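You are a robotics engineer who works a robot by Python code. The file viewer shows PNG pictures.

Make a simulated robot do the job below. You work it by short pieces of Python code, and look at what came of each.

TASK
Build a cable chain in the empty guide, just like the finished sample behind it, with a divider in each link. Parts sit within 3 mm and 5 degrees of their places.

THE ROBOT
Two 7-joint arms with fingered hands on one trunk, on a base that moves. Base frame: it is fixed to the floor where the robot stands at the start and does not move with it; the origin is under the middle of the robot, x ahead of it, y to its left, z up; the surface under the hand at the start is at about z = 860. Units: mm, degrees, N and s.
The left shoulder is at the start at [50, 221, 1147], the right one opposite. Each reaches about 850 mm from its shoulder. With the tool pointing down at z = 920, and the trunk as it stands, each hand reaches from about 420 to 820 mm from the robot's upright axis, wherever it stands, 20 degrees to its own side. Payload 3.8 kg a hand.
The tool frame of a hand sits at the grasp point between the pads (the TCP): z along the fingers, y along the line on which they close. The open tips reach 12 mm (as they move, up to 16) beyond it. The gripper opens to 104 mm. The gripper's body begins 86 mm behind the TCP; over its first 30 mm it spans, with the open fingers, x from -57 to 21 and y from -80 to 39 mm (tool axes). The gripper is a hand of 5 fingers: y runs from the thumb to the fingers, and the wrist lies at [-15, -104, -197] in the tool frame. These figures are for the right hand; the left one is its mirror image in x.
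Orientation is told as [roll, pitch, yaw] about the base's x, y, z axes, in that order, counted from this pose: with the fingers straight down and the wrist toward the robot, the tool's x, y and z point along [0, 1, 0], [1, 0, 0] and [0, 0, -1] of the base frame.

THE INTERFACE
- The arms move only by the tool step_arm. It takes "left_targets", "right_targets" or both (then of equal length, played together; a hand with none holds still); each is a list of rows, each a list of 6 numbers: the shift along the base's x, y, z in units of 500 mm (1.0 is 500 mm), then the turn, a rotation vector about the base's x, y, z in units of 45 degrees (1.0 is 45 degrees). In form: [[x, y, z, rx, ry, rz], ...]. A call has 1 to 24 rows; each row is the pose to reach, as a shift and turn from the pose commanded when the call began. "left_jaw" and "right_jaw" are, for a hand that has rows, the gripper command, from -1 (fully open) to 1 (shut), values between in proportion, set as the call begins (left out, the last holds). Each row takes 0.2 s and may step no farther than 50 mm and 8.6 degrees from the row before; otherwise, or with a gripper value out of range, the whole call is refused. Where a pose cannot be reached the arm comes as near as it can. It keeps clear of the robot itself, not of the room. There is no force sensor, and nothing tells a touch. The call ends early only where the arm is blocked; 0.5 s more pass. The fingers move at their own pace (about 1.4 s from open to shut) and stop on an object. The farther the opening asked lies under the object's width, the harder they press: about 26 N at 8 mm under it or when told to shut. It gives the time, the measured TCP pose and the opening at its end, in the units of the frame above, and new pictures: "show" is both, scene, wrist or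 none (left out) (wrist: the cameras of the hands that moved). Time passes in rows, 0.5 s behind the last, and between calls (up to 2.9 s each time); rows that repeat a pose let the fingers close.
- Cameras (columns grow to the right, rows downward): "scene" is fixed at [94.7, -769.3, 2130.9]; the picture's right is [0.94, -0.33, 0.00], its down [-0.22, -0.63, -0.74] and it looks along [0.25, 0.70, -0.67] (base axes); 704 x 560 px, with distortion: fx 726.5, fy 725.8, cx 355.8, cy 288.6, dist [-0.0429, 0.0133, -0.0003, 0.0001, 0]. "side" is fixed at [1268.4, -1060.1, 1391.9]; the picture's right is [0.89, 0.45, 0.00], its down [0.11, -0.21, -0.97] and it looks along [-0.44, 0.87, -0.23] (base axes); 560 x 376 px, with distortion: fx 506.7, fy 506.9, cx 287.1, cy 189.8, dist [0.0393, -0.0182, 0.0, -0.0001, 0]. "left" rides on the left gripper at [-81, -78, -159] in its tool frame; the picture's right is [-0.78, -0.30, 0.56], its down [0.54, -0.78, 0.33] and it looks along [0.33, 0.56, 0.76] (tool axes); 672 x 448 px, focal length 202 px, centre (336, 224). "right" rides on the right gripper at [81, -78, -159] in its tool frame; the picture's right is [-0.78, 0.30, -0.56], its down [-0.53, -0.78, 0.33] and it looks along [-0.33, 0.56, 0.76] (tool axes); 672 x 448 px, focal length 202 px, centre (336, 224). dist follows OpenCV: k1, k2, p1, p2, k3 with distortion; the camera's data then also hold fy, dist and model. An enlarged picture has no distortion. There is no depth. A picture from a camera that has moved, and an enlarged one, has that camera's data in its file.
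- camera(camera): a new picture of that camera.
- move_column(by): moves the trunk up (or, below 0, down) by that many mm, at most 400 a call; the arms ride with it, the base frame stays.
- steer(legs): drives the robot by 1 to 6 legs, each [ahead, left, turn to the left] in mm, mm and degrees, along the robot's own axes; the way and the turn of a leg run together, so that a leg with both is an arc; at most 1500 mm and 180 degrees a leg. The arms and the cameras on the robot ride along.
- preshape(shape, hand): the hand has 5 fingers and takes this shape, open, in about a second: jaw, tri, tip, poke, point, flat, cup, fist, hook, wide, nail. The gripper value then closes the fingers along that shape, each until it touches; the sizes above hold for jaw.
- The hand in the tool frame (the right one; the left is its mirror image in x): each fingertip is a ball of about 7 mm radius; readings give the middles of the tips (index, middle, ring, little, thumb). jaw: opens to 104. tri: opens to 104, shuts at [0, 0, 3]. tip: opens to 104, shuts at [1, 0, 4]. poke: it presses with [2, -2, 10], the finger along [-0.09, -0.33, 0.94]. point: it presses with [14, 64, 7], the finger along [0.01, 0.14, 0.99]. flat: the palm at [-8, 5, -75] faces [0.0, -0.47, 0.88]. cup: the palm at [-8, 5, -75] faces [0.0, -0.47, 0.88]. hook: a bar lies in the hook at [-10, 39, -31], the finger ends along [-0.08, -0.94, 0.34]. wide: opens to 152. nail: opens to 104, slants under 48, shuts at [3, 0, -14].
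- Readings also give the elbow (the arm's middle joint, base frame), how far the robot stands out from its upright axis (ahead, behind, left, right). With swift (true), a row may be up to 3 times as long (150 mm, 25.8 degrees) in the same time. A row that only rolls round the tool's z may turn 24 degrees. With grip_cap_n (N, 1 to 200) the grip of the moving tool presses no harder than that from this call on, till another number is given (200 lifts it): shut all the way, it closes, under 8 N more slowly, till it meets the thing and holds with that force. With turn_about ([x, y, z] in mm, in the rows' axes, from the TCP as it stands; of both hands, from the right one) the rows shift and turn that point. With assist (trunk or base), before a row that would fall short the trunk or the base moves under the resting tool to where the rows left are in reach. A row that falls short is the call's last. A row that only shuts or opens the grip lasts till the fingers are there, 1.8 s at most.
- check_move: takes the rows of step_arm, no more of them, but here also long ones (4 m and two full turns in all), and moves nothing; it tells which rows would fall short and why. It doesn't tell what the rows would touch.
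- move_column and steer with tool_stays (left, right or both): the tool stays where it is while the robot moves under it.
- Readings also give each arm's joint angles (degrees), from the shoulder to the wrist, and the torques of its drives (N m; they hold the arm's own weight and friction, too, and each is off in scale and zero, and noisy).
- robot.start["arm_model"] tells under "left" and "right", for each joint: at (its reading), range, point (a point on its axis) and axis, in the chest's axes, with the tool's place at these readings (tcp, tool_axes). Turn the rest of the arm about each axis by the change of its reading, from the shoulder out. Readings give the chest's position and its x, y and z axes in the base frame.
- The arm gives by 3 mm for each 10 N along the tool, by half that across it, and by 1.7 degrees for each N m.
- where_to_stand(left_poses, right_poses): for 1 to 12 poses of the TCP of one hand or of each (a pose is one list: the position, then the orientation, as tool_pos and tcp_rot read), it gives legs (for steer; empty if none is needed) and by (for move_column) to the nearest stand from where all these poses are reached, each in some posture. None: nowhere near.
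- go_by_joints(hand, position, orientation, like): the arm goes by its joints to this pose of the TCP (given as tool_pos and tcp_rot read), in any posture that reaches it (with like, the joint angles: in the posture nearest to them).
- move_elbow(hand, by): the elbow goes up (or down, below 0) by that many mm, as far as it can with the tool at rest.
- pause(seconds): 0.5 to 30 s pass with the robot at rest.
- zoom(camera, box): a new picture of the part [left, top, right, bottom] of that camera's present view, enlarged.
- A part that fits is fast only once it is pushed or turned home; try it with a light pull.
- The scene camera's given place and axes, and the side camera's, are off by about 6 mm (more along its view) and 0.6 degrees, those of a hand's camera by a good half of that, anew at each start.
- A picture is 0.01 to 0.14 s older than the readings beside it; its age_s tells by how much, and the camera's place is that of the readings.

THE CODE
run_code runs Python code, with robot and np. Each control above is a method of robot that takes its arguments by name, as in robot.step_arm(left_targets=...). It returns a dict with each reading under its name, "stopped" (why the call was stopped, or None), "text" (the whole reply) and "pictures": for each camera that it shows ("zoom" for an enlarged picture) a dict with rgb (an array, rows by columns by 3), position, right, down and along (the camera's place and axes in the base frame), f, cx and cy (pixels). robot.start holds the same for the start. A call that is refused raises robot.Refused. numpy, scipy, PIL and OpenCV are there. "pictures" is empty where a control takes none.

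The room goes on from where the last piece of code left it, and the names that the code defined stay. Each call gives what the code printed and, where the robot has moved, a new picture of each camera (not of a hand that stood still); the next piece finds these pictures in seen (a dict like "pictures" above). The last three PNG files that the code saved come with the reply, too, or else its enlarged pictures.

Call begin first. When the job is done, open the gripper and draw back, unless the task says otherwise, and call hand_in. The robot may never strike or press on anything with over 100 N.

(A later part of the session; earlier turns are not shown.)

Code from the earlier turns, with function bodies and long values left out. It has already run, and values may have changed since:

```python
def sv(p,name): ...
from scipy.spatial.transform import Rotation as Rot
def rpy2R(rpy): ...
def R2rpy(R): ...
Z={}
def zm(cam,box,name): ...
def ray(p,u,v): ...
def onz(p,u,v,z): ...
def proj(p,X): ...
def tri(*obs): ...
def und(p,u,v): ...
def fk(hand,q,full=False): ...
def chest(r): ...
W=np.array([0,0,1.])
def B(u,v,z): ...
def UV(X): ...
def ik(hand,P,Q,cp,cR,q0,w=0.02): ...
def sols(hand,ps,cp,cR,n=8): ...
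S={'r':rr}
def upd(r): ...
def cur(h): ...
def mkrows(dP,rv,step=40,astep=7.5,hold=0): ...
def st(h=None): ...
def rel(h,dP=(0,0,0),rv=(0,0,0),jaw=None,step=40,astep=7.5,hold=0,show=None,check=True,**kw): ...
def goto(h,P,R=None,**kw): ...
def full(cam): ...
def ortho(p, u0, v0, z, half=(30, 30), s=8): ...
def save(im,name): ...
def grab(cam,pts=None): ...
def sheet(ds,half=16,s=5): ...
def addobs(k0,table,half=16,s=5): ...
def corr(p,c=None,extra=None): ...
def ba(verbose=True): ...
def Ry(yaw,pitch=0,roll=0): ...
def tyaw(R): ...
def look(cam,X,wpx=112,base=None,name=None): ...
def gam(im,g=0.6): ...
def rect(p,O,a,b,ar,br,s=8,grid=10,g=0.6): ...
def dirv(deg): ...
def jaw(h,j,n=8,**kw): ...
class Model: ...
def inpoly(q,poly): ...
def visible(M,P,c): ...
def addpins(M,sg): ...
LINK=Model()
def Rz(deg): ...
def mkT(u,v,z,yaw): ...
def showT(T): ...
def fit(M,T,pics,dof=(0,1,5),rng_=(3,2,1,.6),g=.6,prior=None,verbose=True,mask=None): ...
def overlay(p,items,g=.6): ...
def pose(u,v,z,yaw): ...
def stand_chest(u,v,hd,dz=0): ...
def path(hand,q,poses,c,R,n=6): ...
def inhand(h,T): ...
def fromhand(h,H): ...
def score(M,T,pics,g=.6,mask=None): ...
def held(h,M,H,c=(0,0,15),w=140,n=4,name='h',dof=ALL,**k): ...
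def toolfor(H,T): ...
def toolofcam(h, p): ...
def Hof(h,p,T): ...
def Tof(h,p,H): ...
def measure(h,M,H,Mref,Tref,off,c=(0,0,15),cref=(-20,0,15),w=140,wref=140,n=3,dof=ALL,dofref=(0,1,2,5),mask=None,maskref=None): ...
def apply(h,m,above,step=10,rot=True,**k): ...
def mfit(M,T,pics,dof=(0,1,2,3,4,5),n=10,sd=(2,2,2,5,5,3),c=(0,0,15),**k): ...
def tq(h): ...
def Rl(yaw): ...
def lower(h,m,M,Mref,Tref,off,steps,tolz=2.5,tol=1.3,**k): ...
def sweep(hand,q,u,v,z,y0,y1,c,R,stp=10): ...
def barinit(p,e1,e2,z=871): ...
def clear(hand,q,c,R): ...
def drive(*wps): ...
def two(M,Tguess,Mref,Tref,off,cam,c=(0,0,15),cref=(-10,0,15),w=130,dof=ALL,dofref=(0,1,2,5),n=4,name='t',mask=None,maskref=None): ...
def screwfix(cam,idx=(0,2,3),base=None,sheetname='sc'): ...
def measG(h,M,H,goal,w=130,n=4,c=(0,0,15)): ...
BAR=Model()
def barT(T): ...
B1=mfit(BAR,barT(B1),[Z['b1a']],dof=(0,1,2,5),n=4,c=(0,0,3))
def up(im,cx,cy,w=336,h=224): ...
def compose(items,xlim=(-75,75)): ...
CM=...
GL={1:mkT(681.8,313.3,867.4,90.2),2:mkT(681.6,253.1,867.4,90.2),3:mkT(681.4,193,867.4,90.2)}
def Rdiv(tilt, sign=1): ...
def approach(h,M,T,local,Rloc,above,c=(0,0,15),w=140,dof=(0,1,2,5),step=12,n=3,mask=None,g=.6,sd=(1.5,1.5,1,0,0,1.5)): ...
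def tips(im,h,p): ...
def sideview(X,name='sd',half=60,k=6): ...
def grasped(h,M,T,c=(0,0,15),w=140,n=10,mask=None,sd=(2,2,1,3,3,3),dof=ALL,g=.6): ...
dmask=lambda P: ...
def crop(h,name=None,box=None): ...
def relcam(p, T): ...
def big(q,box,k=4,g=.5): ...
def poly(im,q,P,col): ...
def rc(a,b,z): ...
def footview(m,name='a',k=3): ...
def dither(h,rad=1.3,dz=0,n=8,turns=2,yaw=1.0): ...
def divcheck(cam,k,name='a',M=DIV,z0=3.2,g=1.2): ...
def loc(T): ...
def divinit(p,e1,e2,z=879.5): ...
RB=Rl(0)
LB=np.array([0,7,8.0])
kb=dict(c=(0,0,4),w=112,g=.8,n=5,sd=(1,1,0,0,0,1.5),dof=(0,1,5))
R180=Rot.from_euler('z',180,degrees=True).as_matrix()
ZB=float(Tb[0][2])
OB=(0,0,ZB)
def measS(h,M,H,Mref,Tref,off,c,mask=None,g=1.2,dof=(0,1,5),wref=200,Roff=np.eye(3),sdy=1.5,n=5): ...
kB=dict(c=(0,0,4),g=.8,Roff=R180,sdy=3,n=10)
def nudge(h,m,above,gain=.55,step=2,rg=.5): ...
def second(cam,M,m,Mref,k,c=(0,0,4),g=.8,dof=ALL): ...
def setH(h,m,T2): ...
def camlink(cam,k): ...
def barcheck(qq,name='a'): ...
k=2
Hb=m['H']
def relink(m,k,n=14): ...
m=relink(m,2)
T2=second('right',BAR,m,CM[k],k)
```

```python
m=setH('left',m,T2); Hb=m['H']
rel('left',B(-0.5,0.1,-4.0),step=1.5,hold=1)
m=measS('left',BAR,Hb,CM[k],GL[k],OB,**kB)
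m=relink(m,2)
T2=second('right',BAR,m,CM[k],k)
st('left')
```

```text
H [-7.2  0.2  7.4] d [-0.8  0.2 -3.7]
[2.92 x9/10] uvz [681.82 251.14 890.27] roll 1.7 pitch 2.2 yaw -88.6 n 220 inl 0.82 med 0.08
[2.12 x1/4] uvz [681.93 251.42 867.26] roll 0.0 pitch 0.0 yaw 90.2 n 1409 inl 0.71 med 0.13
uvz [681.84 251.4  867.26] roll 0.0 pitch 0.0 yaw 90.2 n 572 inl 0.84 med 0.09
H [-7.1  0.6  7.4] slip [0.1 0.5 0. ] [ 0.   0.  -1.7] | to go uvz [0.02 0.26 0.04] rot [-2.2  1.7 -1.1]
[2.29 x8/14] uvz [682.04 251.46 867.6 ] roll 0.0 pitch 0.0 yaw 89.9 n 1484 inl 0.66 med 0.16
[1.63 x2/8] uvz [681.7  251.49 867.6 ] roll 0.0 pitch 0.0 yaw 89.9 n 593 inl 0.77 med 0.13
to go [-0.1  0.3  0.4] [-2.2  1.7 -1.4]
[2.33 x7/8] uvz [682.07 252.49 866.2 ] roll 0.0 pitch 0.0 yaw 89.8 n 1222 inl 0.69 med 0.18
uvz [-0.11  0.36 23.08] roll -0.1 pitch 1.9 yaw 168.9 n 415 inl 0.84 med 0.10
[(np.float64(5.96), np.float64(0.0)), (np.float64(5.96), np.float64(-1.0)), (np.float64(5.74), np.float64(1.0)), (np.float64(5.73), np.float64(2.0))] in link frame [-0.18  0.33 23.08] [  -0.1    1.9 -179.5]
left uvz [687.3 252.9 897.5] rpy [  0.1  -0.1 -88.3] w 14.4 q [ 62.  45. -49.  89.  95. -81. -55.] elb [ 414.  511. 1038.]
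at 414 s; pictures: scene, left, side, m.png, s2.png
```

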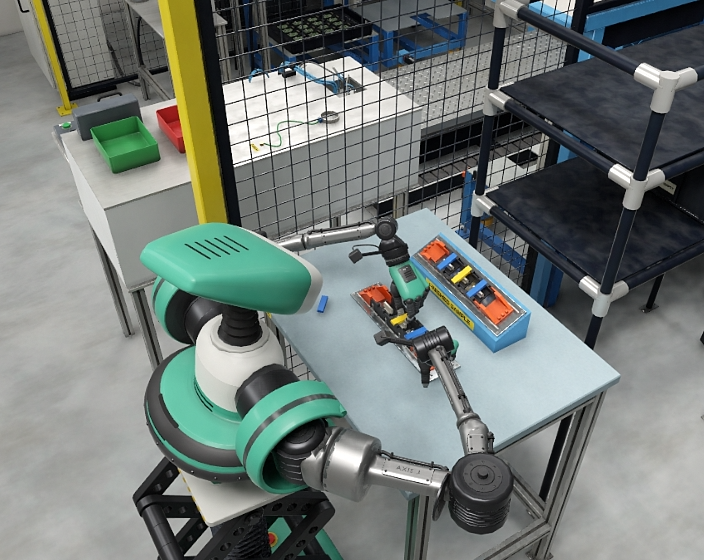

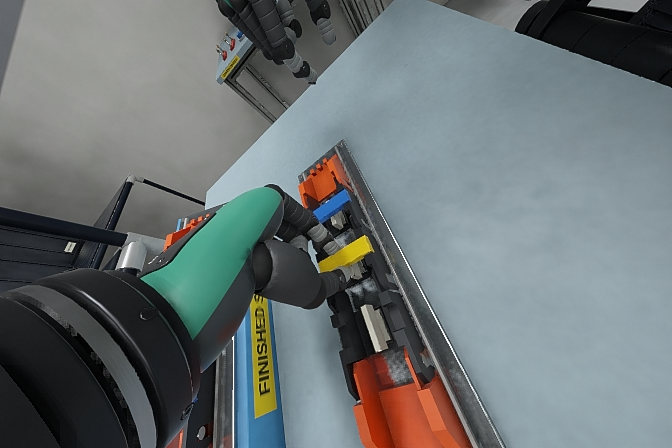

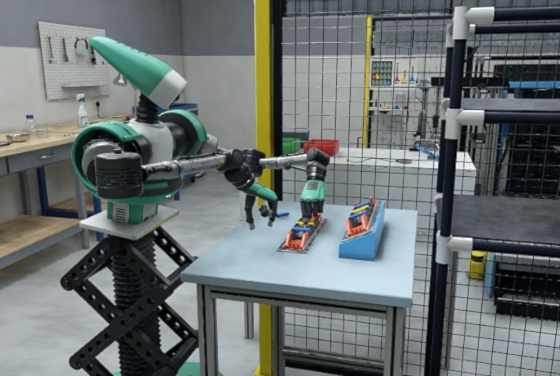

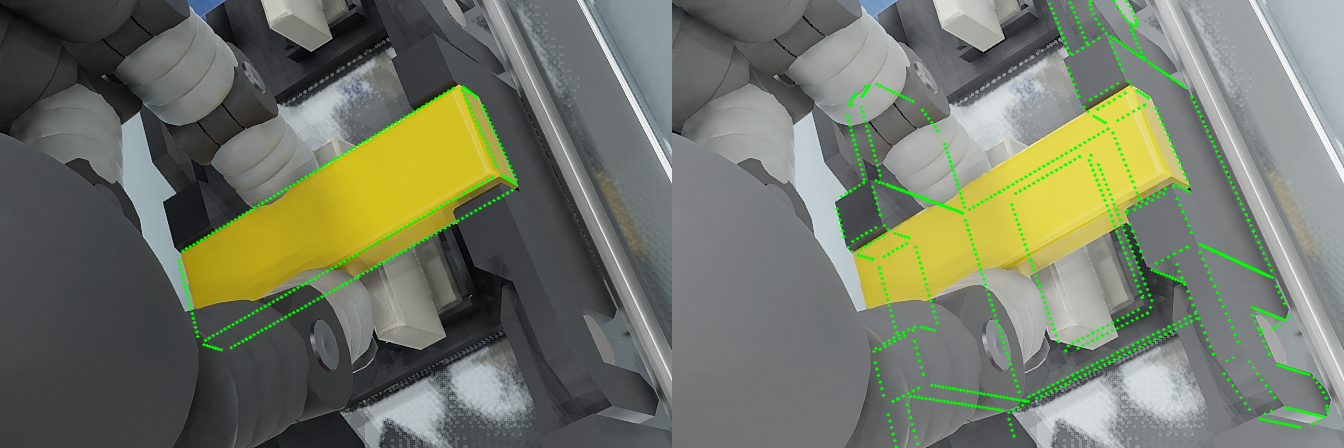

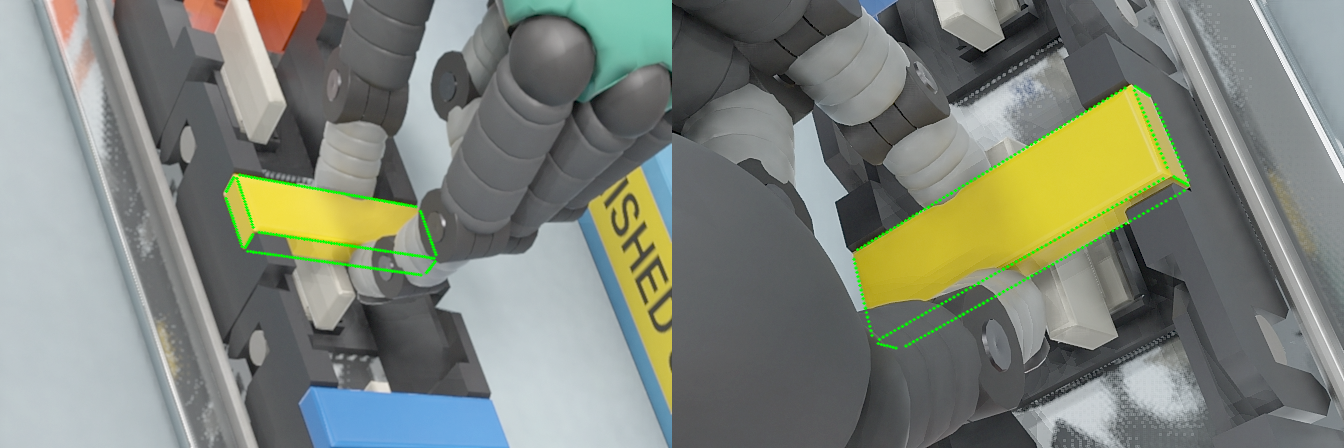

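```python
jaw('left',0.48,4)
rel('left',W*38,step=8)
qq=[camlink('left',2),camlink('right',2)]
barcheck(qq,'a')
qq=[camlink('left',3),camlink('right',3)]
barcheck(qq,'b')
```

```text
[2.43 x1/6] uvz [682.96 251.13 867.27] roll 0.0 pitch 0.0 yaw 89.9 n 1582 inl 0.72 med 0.14
uvz [682.67 251.25 867.29] roll -0.0 pitch 0.0 yaw 90.3 n 998 inl 0.89 med 0.07
[2.83 x3/6] uvz [682.63 253.2  865.43] roll 0.0 pitch 0.0 yaw 90.0 n 1415 inl 0.60 med 0.17
uvz [682.24 252.73 865.95] roll 0.0 pitch -0.0 yaw 89.9 n 1232 inl 0.72 med 0.15
[3.66 x5/5] uvz [ 0.06  0.46 23.24] roll -0.1 pitch 1.5 yaw -11.2 n 320 inl 0.82 med 0.08
bar [-0.03  0.46 23.24] [-0.1  1.5  0.4]
[3.05 x5/5] uvz [0.46 0.31 4.4 ] roll 0.0 pitch 0.0 yaw -11.7 n 270 inl 0.92 med 0.05
div [0.39 0.4  4.4 ] [0. 0. 0.]
[2.74 x5/6] uvz [682.64 191.37 867.21] roll 0.0 pitch 0.0 yaw 89.8 n 1570 inl 0.63 med 0.18
uvz [682.62 191.48 867.34] roll -0.0 pitch 0.0 yaw 89.8 n 1287 inl 0.77 med 0.14
[3.10 x6/6] uvz [682.55 193.08 865.33] roll 0.0 pitch 0.0 yaw 89.9 n 1471 inl 0.65 med 0.17
uvz [682.01 192.57 866.  ] roll 0.0 pitch -0.0 yaw 89.8 n 1329 inl 0.71 med 0.15
[3.85 x5/5] uvz [-0.13  0.07 23.12] roll 0.1 pitch -2.2 yaw -11.8 n 336 inl 0.90 med 0.08
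bar [-0.14  0.05 23.12] [ 0.1 -2.2 -0.2]
[2.87 x5/5] uvz [ 0.26 -0.25  4.22] roll 0.0 pitch 0.0 yaw -11.7 n 257 inl 0.86 med 0.10
div [ 0.31 -0.2   4.22] [0. 0. 0.]
at 418 s; pictures: scene, left, side, a.png, b.png
```

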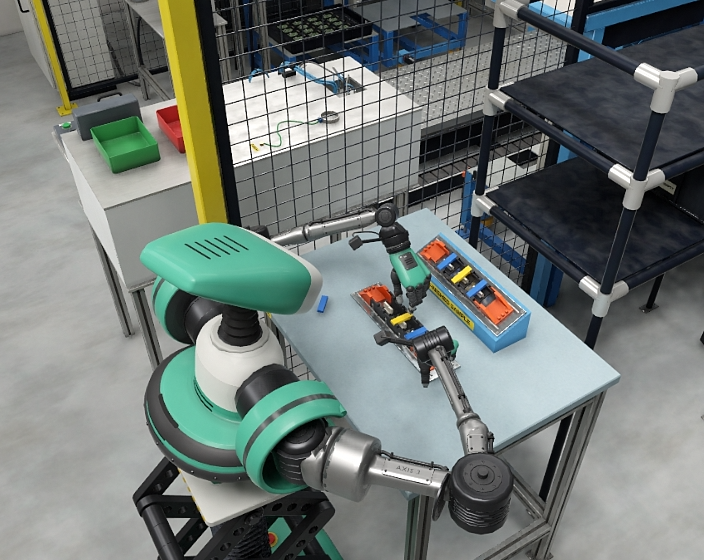

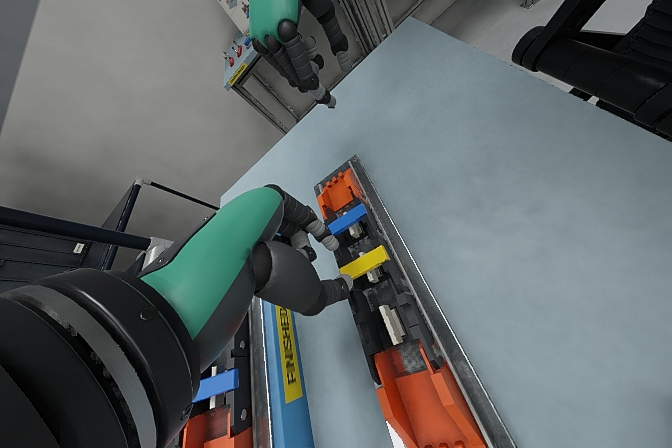

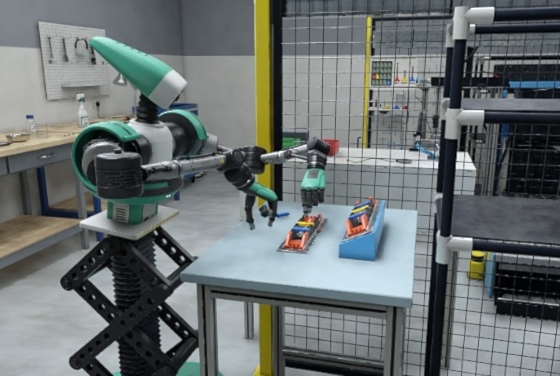

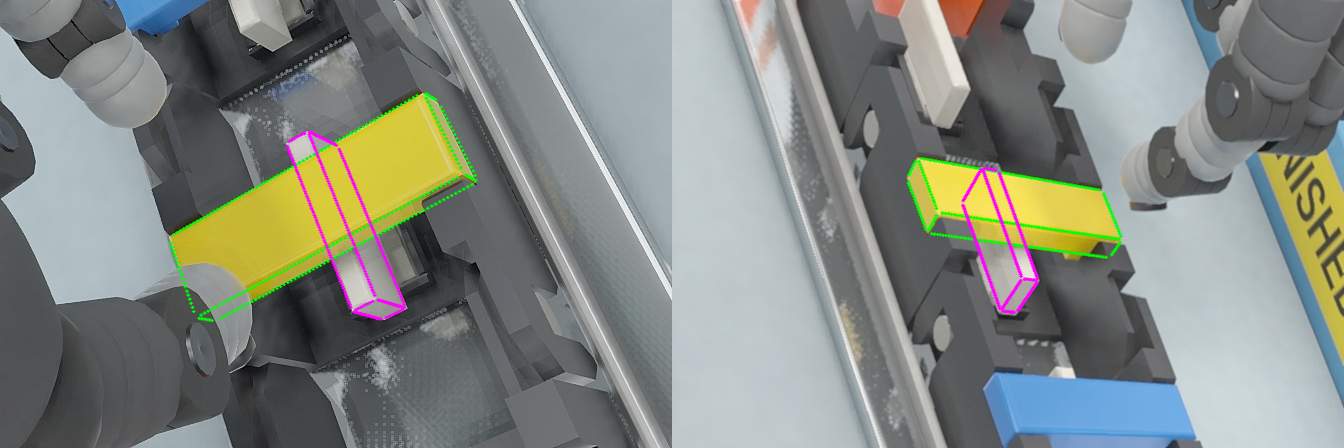

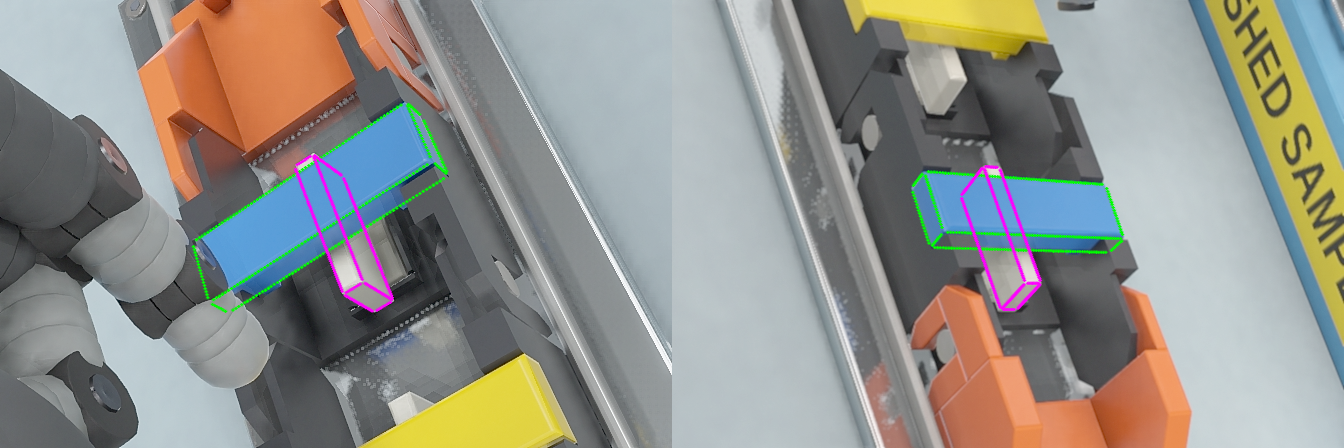

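```python
rel('left',W*22,jaw=0.38,step=15)
T=(np.r_[B1[0][:2],864.3],B1[1])
tgt=T[0]+T[1]@LB
goto('left',np.r_[tgt[:2],957],T[1]@RB,step=30,astep=6)
goto('right',B(599,99,951),Ry(45),step=25)
T=approach('left',BAR,T,LB,RB,25,**{**kb,'sd':(2,2,0,0,0,2),'n':10}); pa=Z['ap']
T=approach('left',BAR,T,LB,RB,None,**kb); pb=Z['ap']
Tj=mfit(BAR,T,[pa,pb],dof=(0,1,2,5),n=6,sd=(1,1,1.5,0,0,1),c=(0,0,4),g=.8)
st()
```

```text
[3.83 x7/10] uvz [555.74 425.35 864.3 ] roll 0.0 pitch 0.0 yaw -41.7 n 279 inl 0.90 med 0.07
   tool off (part frame) [-0.6  1.9 86.6] [ 0.1  0.4 -0.4]
[3.38 x4/5] uvz [557.16 424.01 864.3 ] roll 0.0 pitch 0.0 yaw -41.4 n 260 inl 0.79 med 0.15
   tool off (part frame) [-0.5 -1.2 23.6] [-0.5  0.1 -0.4]
[3.04 x1/6] uvz [556.31 425.33 863.01] roll 0.0 pitch 0.0 yaw -41.9 n 461 inl 0.74 med 0.12
left uvz [559.2 429.1 896.4] rpy [ -0.4  -0.1 -41.9] w 32.3 q [ 42. 107. -52. 126. 111. -34. -30.] elb [ 200.  610. 1214.]
right uvz [599.3  98.4 950.9] rpy [-0.1 -0.  45.4] w 39.5 q [102.  44. -95. 124.  67. -57.  42.] elb [ 448. -306. 1166.]
at 423 s; pictures: scene, right, left, side, ap.png
```

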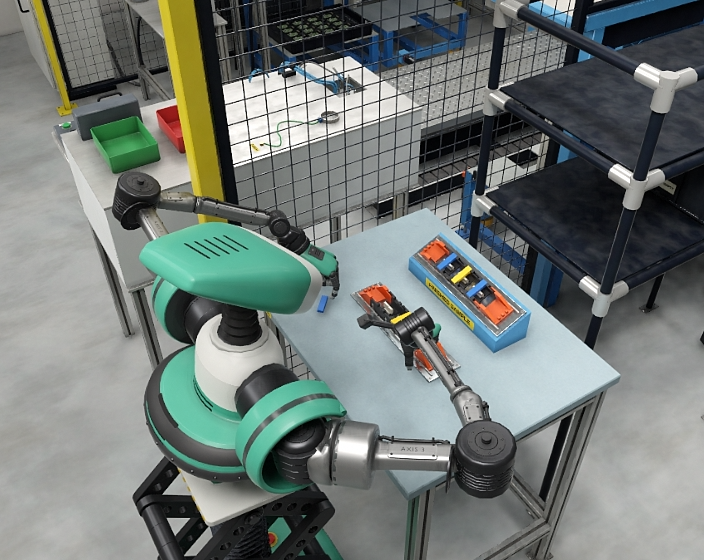

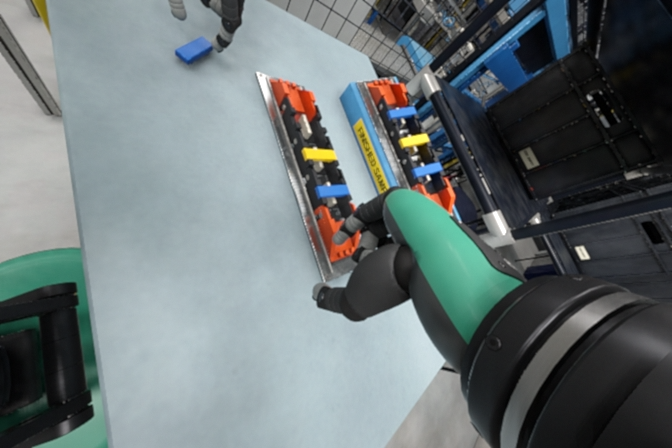

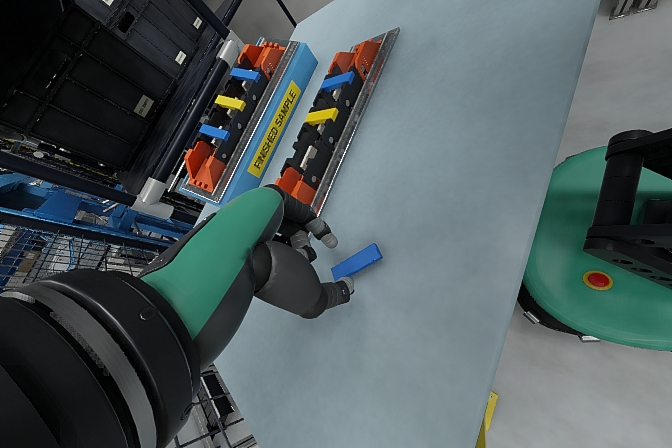

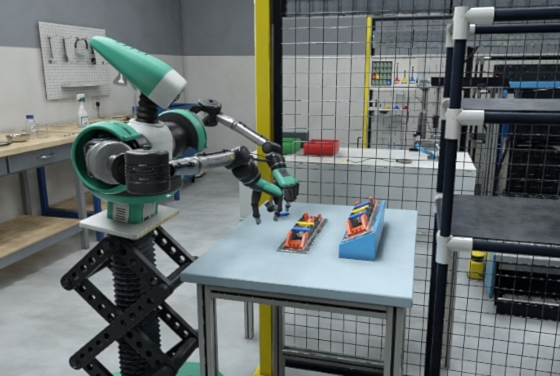

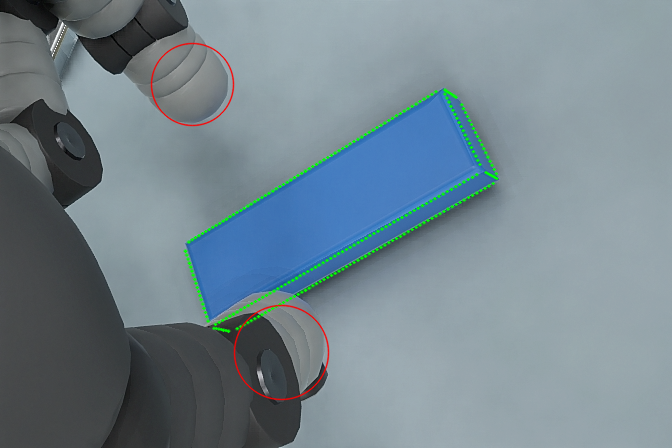

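```python
T=approach('left',BAR,T,LB,RB,7,**kb,step=6)
T=approach('left',BAR,T,LB,RB,0.3,**kb,step=3)
T=approach('left',BAR,T,LB,RB,None,**kb)
st('left'); print(S['r']['left_fingertips'])
```

```text
[3.33 x5/5] uvz [557.19 424.   864.3 ] roll 0.0 pitch 0.0 yaw -41.4 n 259 inl 0.80 med 0.16
   tool off (part frame) [-0.6 -1.2 23.6] [-0.5  0.1 -0.4]
[3.60 x5/5] uvz [556.85 423.91 864.3 ] roll 0.0 pitch 0.0 yaw -41.6 n 279 inl 0.87 med 0.12
   tool off (part frame) [0.2 0.2 7.9] [0.1 0.  0.3]
[3.55 x4/5] uvz [558.24 423.57 864.3 ] roll 0.0 pitch 0.0 yaw -41.7 n 279 inl 0.86 med 0.06
   tool off (part frame) [-2.  -0.9  2.4] [ 0.2 -0.1  0.1]
left uvz [559.8 430.  873. ] rpy [  0.2  -0.1 -41.5] w 32.3 q [ 39. 105. -54. 125. 108. -31. -30.] elb [ 207.  609. 1206.]
[[-0.4, 23.2, 4.1], [9.0, -3.6, -47.4], [24.4, -6.9, -55.0], [36.1, -8.1, -61.3], [-0.3, -24.6, 3.0]]
at 425 s; pictures: scene, left, side, ap.png
```

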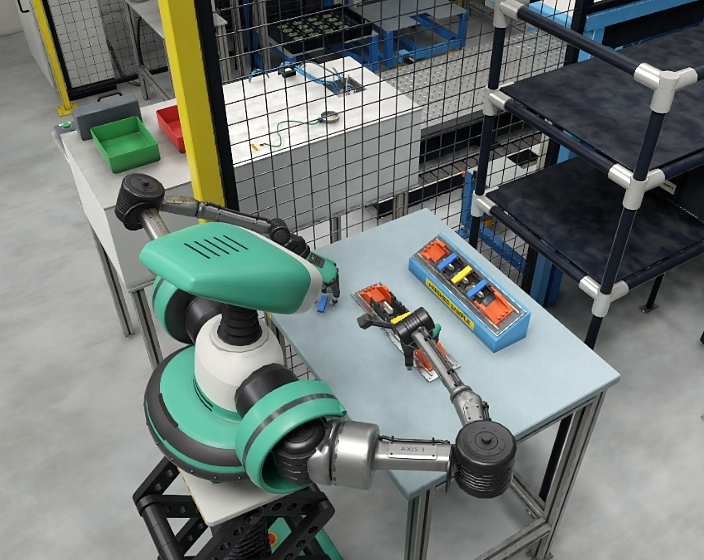

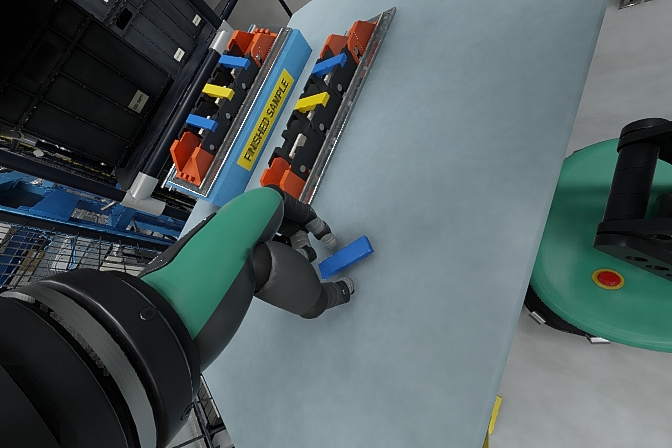

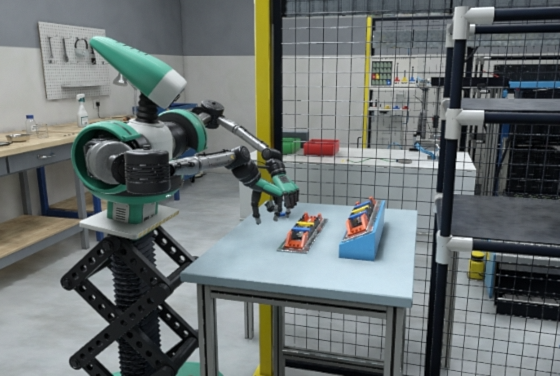

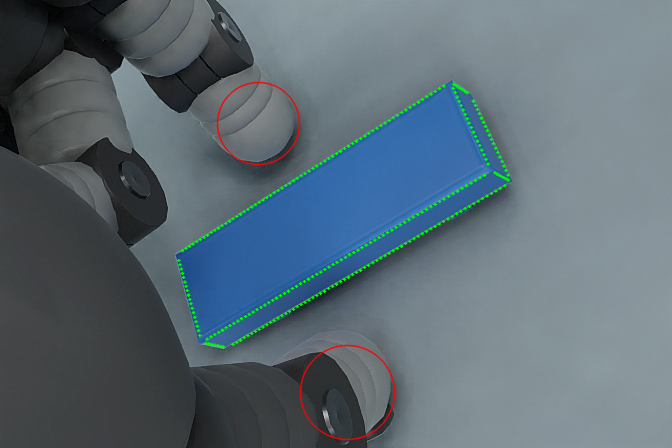

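```python
jaw('left',0.95,8,grip_cap_n=8)
st('left')
rel('left',W*25,step=6)
H0=(np.array([-7.3,0.2,7.4]),RB.T.copy())
Hb=grasped('left',BAR,fromhand('left',H0),c=(0,0,4),w=112,dof=(0,1,5),sd=(1,1,0,0,0,2),g=.8)
st('left')
```

```text
left uvz [560.1 429.6 873.4] rpy [  0.2  -0.2 -41.7] w 13.2 q [ 39. 105. -54. 125. 108. -31. -30.] elb [ 207.  609. 1206.]
[2.66 x5/10] uvz [554.89 424.09 889.99] roll 0.1 pitch -0.1 yaw -42.0 n 224 inl 0.66 med 0.16
H [-7.1 -1.   6.6]
left uvz [560.8 431.1 897.4] rpy [  0.1  -0.1 -41.5] w 13.2 q [ 42. 107. -52. 126. 111. -34. -30.] elb [ 197.  608. 1217.]
at 429 s; pictures: scene, left, side, ap.png
```

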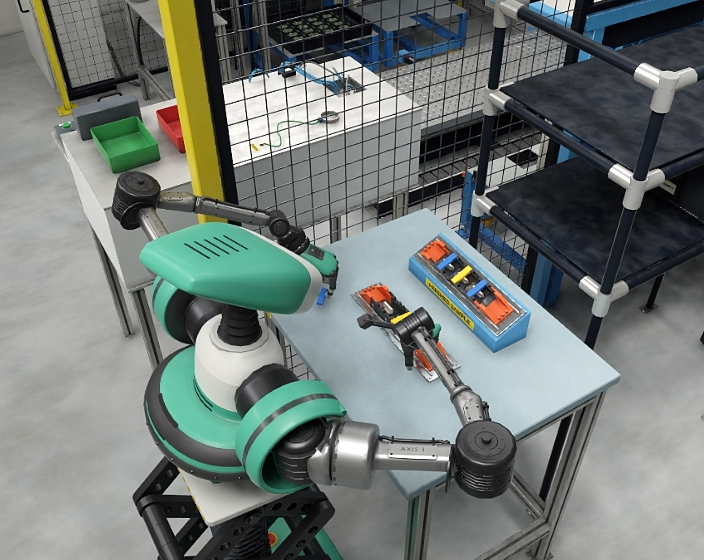

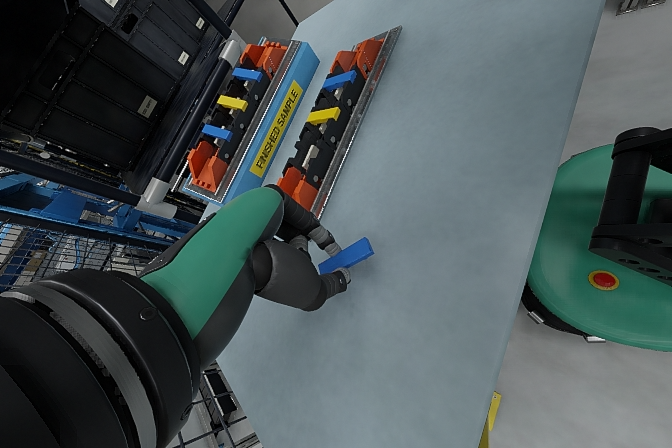

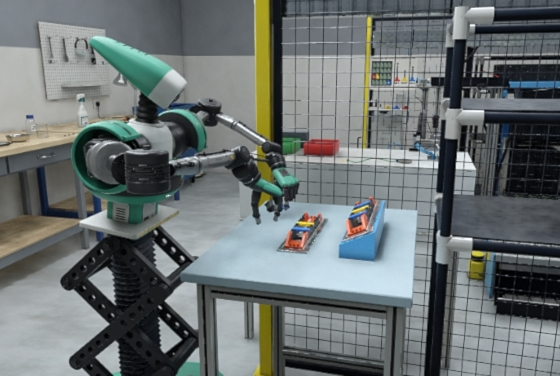

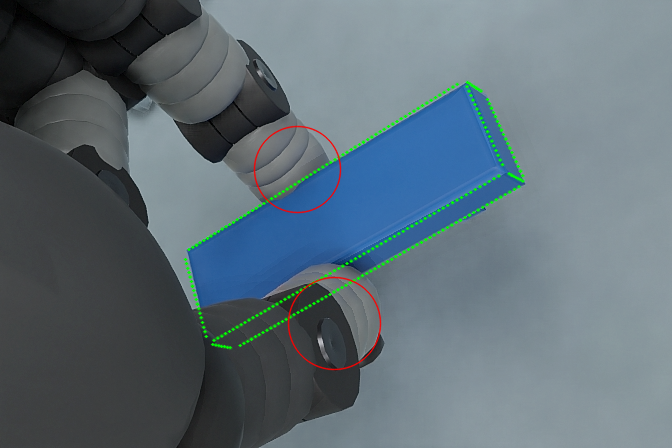

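```python
rel('left',W*58,step=15)
k=1
P,R=toolfor(Hb,(GL[k][0]+W*ZB,GL[k][1]@R180))
goto('left',np.r_[P[:2],955],R,step=20,astep=4)
goto('left',P+W*28,R,step=10)
st('left')
m=measS('left',BAR,Hb,CM[k],GL[k],OB,**kB)
m=relink(m,k)
T2=second('right',BAR,m,CM[k],k)
```

```text
left uvz [688.2 312.1 924.4] rpy [  0.1   0.  -89.5] w 13.6 q [ 62.  49. -44.  87.  98. -87. -61.] elb [ 399.  530. 1048.]
[3.01 x8/10] uvz [679.98 311.44 917.41] roll 0.1 pitch -0.1 yaw -89.2 n 222 inl 0.85 med 0.12
[2.65 x1/4] uvz [681.05 310.77 867.56] roll 0.0 pitch 0.0 yaw 89.7 n 1572 inl 0.73 med 0.15
uvz [681.3  310.63 867.57] roll 0.0 pitch 0.0 yaw 89.7 n 708 inl 0.85 med 0.10
H [-7.7 -1.3  6.6] slip [-0.6 -0.3 -0. ] [ 0.   0.  -0.8] | to go uvz [  1.32  -0.81 -26.79] rot [ 0.1  0.1 -1. ]
[2.65 x2/14] uvz [681.11 310.74 867.47] roll 0.0 pitch 0.0 yaw 89.8 n 1583 inl 0.68 med 0.16
[1.99 x8/8] uvz [681.33 310.61 867.48] roll 0.0 pitch 0.0 yaw 89.8 n 728 inl 0.81 med 0.11
to go [  1.4  -0.8 -26.9] [ 0.1  0.1 -1. ]
[2.47 x8/8] uvz [681.13 313.22 867.26] roll 0.0 pitch 0.0 yaw 89.8 n 1172 inl 0.72 med 0.16
uvz [ 1.01  0.82 49.36] roll -0.3 pitch 4.6 yaw 168.9 n 452 inl 0.76 med 0.13
[(np.float64(6.18), np.float64(-2.0)), (np.float64(6.15), np.float64(1.0)), (np.float64(6.15), np.float64(0.0)), (np.float64(6.14), np.float64(-1.0))] in link frame [ 0.83  1.01 49.36] [  -0.3    4.6 -179.4]
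at 435 s; pictures: scene, left, side, m.png, s2.png
```

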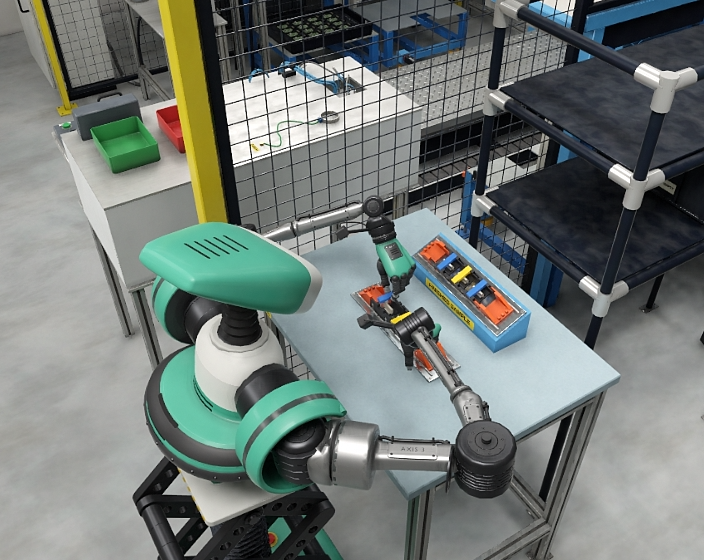

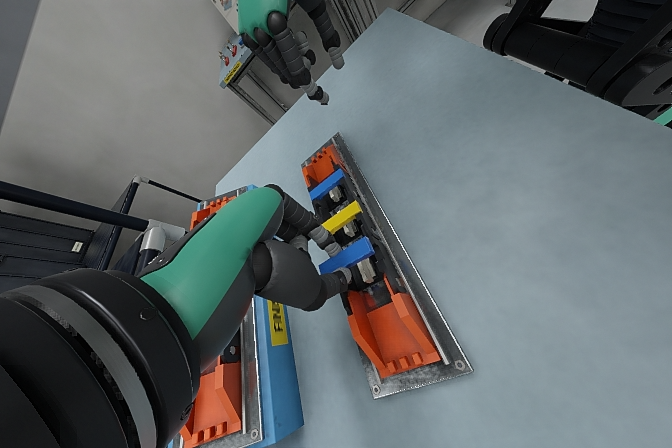

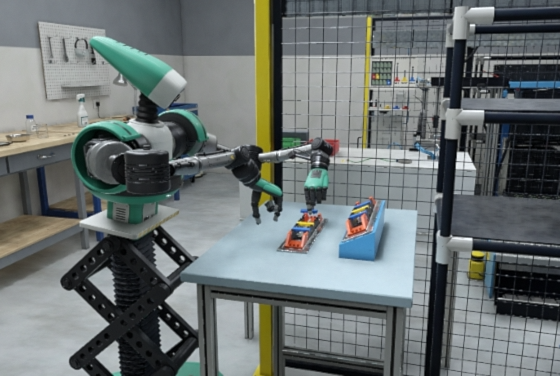

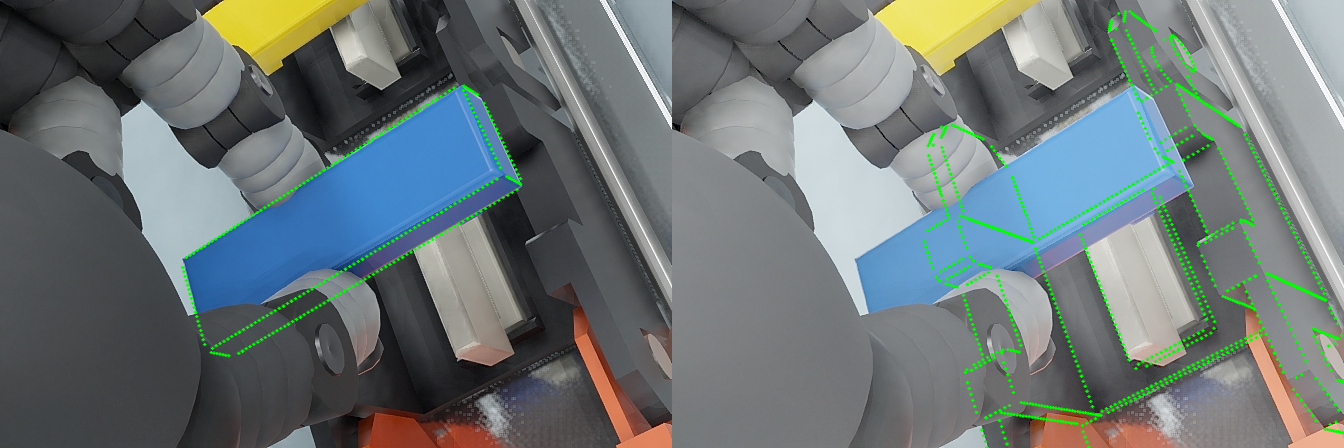

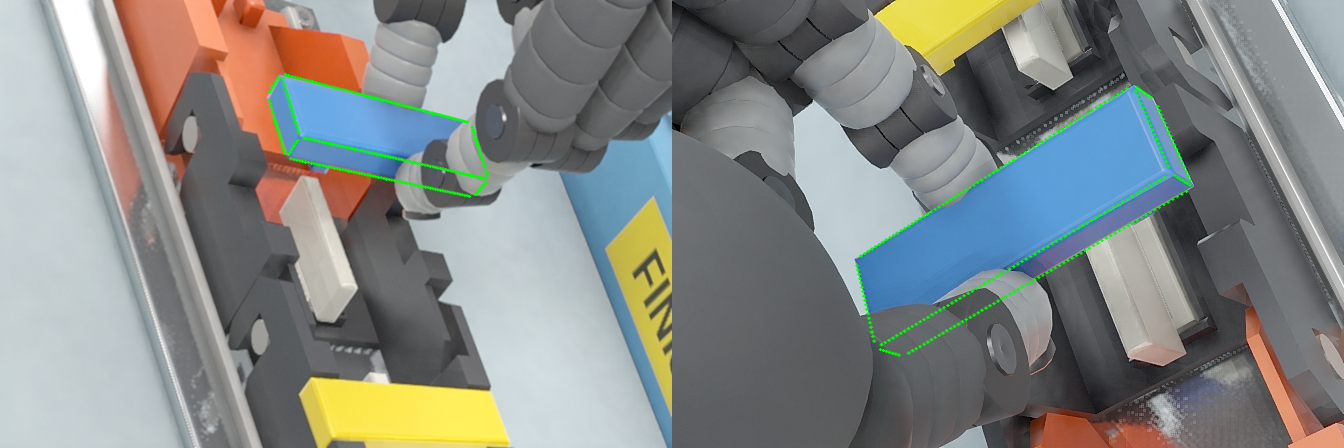

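```python
m=setH('left',m,T2); Hb=m['H']
nudge('left',m,15,gain=.6,step=5)
m=measS('left',BAR,Hb,CM[k],GL[k],OB,**kB); Hb=m['H']; m=relink(m,k)
nudge('left',m,9,gain=.6,step=3)
m=measS('left',BAR,Hb,CM[k],GL[k],OB,**kB); m=relink(m,k)
T2=second('right',BAR,m,CM[k],k)
```

```text
H [-7.3 -1.3  7.1] d [  1.   -0.8 -26.3]
[3.08 x1/10] uvz [682.14 312.02 905.65] roll -0.3 pitch 4.5 yaw -90.3 n 228 inl 0.87 med 0.10
[2.50 x4/4] uvz [682.34 312.31 868.07] roll 0.0 pitch 0.0 yaw 89.8 n 1456 inl 0.72 med 0.15
uvz [682.55 312.17 868.07] roll -0.0 pitch -0.0 yaw 89.8 n 612 inl 0.91 med 0.08
H [-7.4 -1.3  7.1] slip [-0.1  0.1  0. ] [-0.  -0.   0.1] | to go uvz [  0.41   0.14 -14.54] rot [-4.5 -0.3  0.1]
[2.50 x10/14] uvz [682.34 312.31 868.06] roll 0.0 pitch 0.0 yaw 89.8 n 1457 inl 0.72 med 0.16
[1.73 x7/8] uvz [682.55 312.17 868.06] roll -0.0 pitch 0.0 yaw 89.8 n 635 inl 0.87 med 0.08
to go [  0.4   0.1 -14.5] [-4.5 -0.3  0.1]
[3.03 x7/10] uvz [682.73 312.97 899.93] roll -0.2 pitch 4.6 yaw -90.4 n 231 inl 0.85 med 0.10
[2.41 x2/4] uvz [682.71 312.83 868.44] roll 0.0 pitch 0.0 yaw 89.8 n 1449 inl 0.69 med 0.15
uvz [682.93 312.71 868.43] roll -0.0 pitch 0.0 yaw 89.8 n 597 inl 0.85 med 0.08
H [-7.4 -1.2  7.1] slip [-0.  0.  0.] [-0.  -0.   0.1] | to go uvz [ 0.2  -0.25 -8.44] rot [-4.6 -0.2  0.2]
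[2.43 x10/14] uvz [682.74 312.82 868.4 ] roll 0.0 pitch 0.0 yaw 89.8 n 1449 inl 0.68 med 0.15
[1.70 x5/8] uvz [682.94 312.7  868.4 ] roll 0.0 pitch 0.0 yaw 89.8 n 607 inl 0.85 med 0.08
to go [ 0.2 -0.3 -8.5] [-4.6 -0.2  0.2]
[2.34 x8/8] uvz [681.02 313.05 867.35] roll 0.0 pitch 0.0 yaw 89.8 n 1133 inl 0.63 med 0.18
uvz [ 0.26  0.21 31.82] roll -0.1 pitch 0.9 yaw 168.5 n 447 inl 0.83 med 0.11
[(np.float64(6.1), np.float64(-1.0)), (np.float64(6.08), np.float64(2.0)), (np.float64(6.07), np.float64(0.0)), (np.float64(6.07), np.float64(1.0))] in link frame [ 0.21  0.26 31.82] [  -0.1    0.9 -179.8]
at 437 s; pictures: scene, left, side, m.png, s2.png
```

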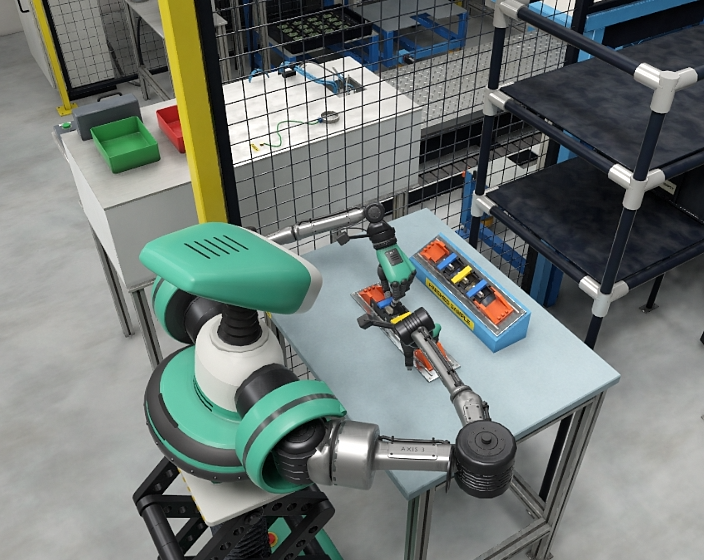

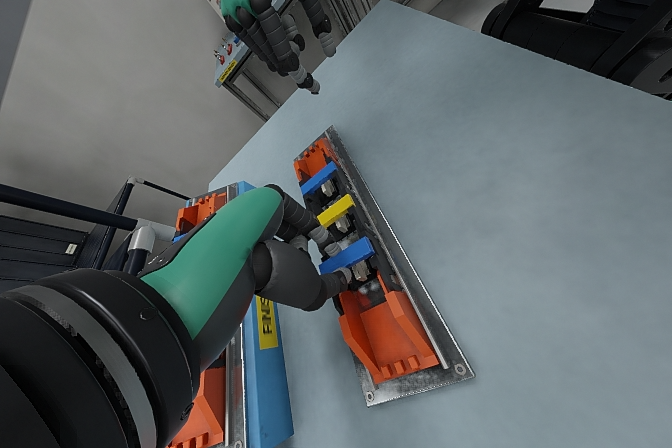

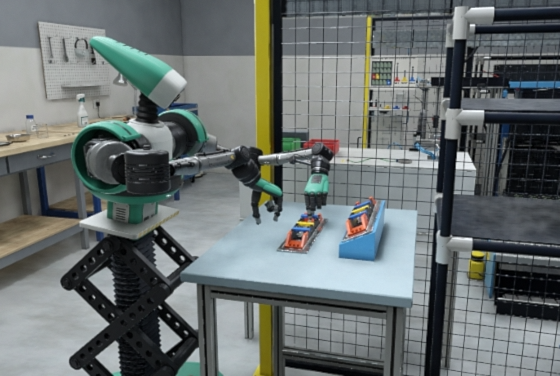

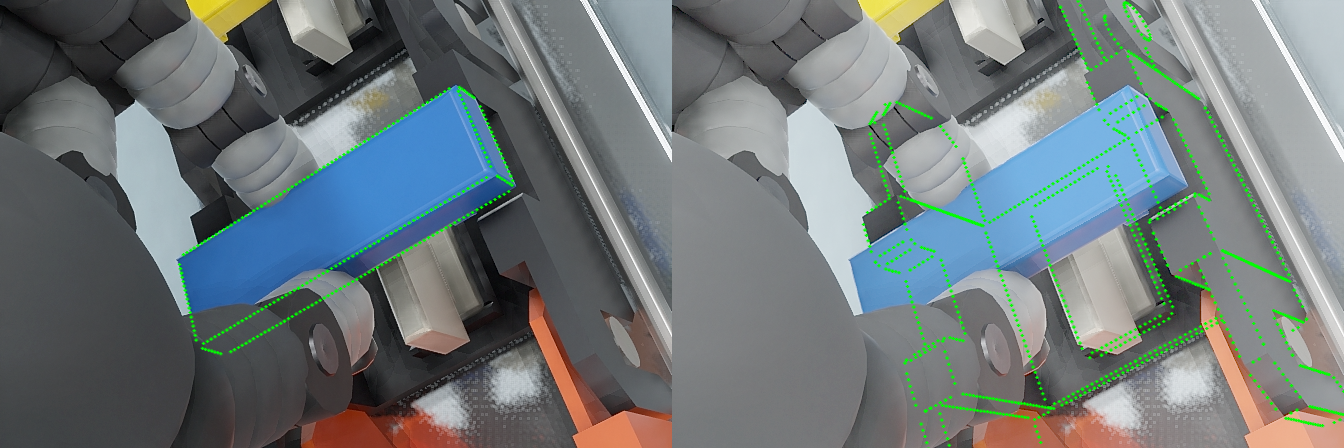

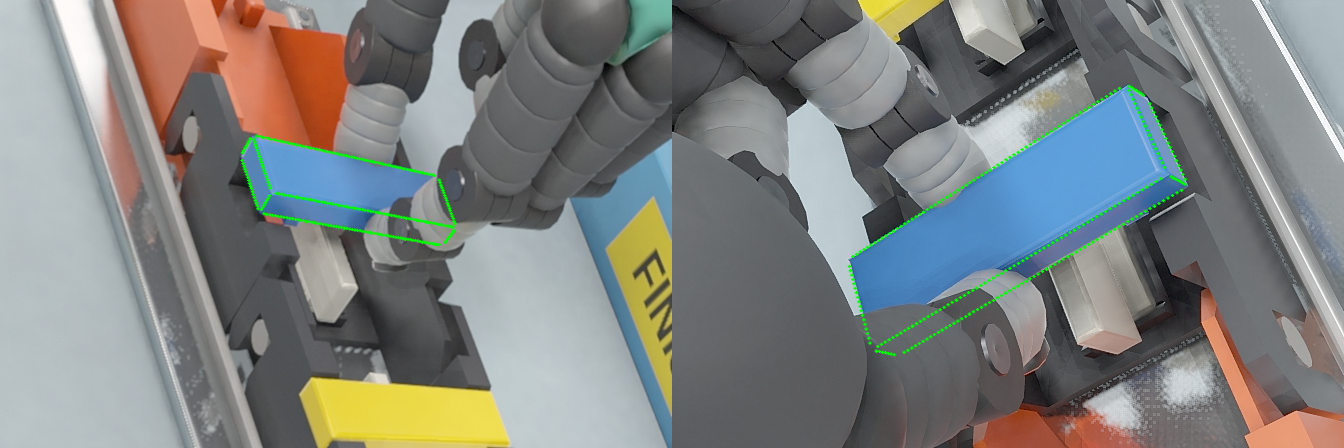

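```python
m=setH('left',m,T2); Hb=m['H']
nudge('left',m,4,gain=.4,step=2)
m=measS('left',BAR,Hb,CM[k],GL[k],OB,**kB); m=relink(m,k)
T2=second('right',BAR,m,CM[k],k)
st('left')
```

```text
H [-7.5 -1.2  6.8] d [ 0.3 -0.2 -8.8]
[3.07 x1/10] uvz [681.72 311.69 895.36] roll -0.2 pitch 0.8 yaw -90.2 n 227 inl 0.79 med 0.11
[2.42 x1/4] uvz [681.7  311.91 868.47] roll 0.0 pitch 0.0 yaw 89.8 n 1448 inl 0.65 med 0.15
uvz [681.94 311.82 868.46] roll 0.0 pitch 0.0 yaw 89.8 n 577 inl 0.86 med 0.09
H [-7.6 -1.1  6.8] slip [-0.1  0.1  0. ] [-0.  -0.   0.2] | to go uvz [ 0.22  0.13 -3.84] rot [-0.8 -0.2 -0. ]
[2.42 x9/14] uvz [681.68 311.92 868.48] roll 0.0 pitch 0.0 yaw 89.8 n 1450 inl 0.64 med 0.15
[1.74 x8/8] uvz [681.94 311.82 868.48] roll 0.0 pitch 0.0 yaw 89.8 n 586 inl 0.86 med 0.11
to go [ 0.2  0.1 -3.8] [-0.8 -0.2 -0. ]
[2.38 x8/8] uvz [681.04 313.09 867.24] roll 0.0 pitch 0.0 yaw 89.8 n 1180 inl 0.66 med 0.18
uvz [ 0.32  0.28 27.39] roll -0.6 pitch 3.6 yaw 168.1 n 430 inl 0.73 med 0.14
[(np.float64(6.03), np.float64(2.0)), (np.float64(5.95), np.float64(-1.0)), (np.float64(5.93), np.float64(1.0)), (np.float64(5.92), np.float64(0.0))] in link frame [ 0.26  0.34 27.39] [ -0.6   3.6 179.7]
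left uvz [688.2 310.8 901.3] rpy [  0.1   0.  -90. ] w 13.6 q [ 60.  48. -44.  86.  98. -86. -63.] elb [ 397.  526. 1042.]
at 438 s; pictures: scene, left, side, m.png, s2.png
```

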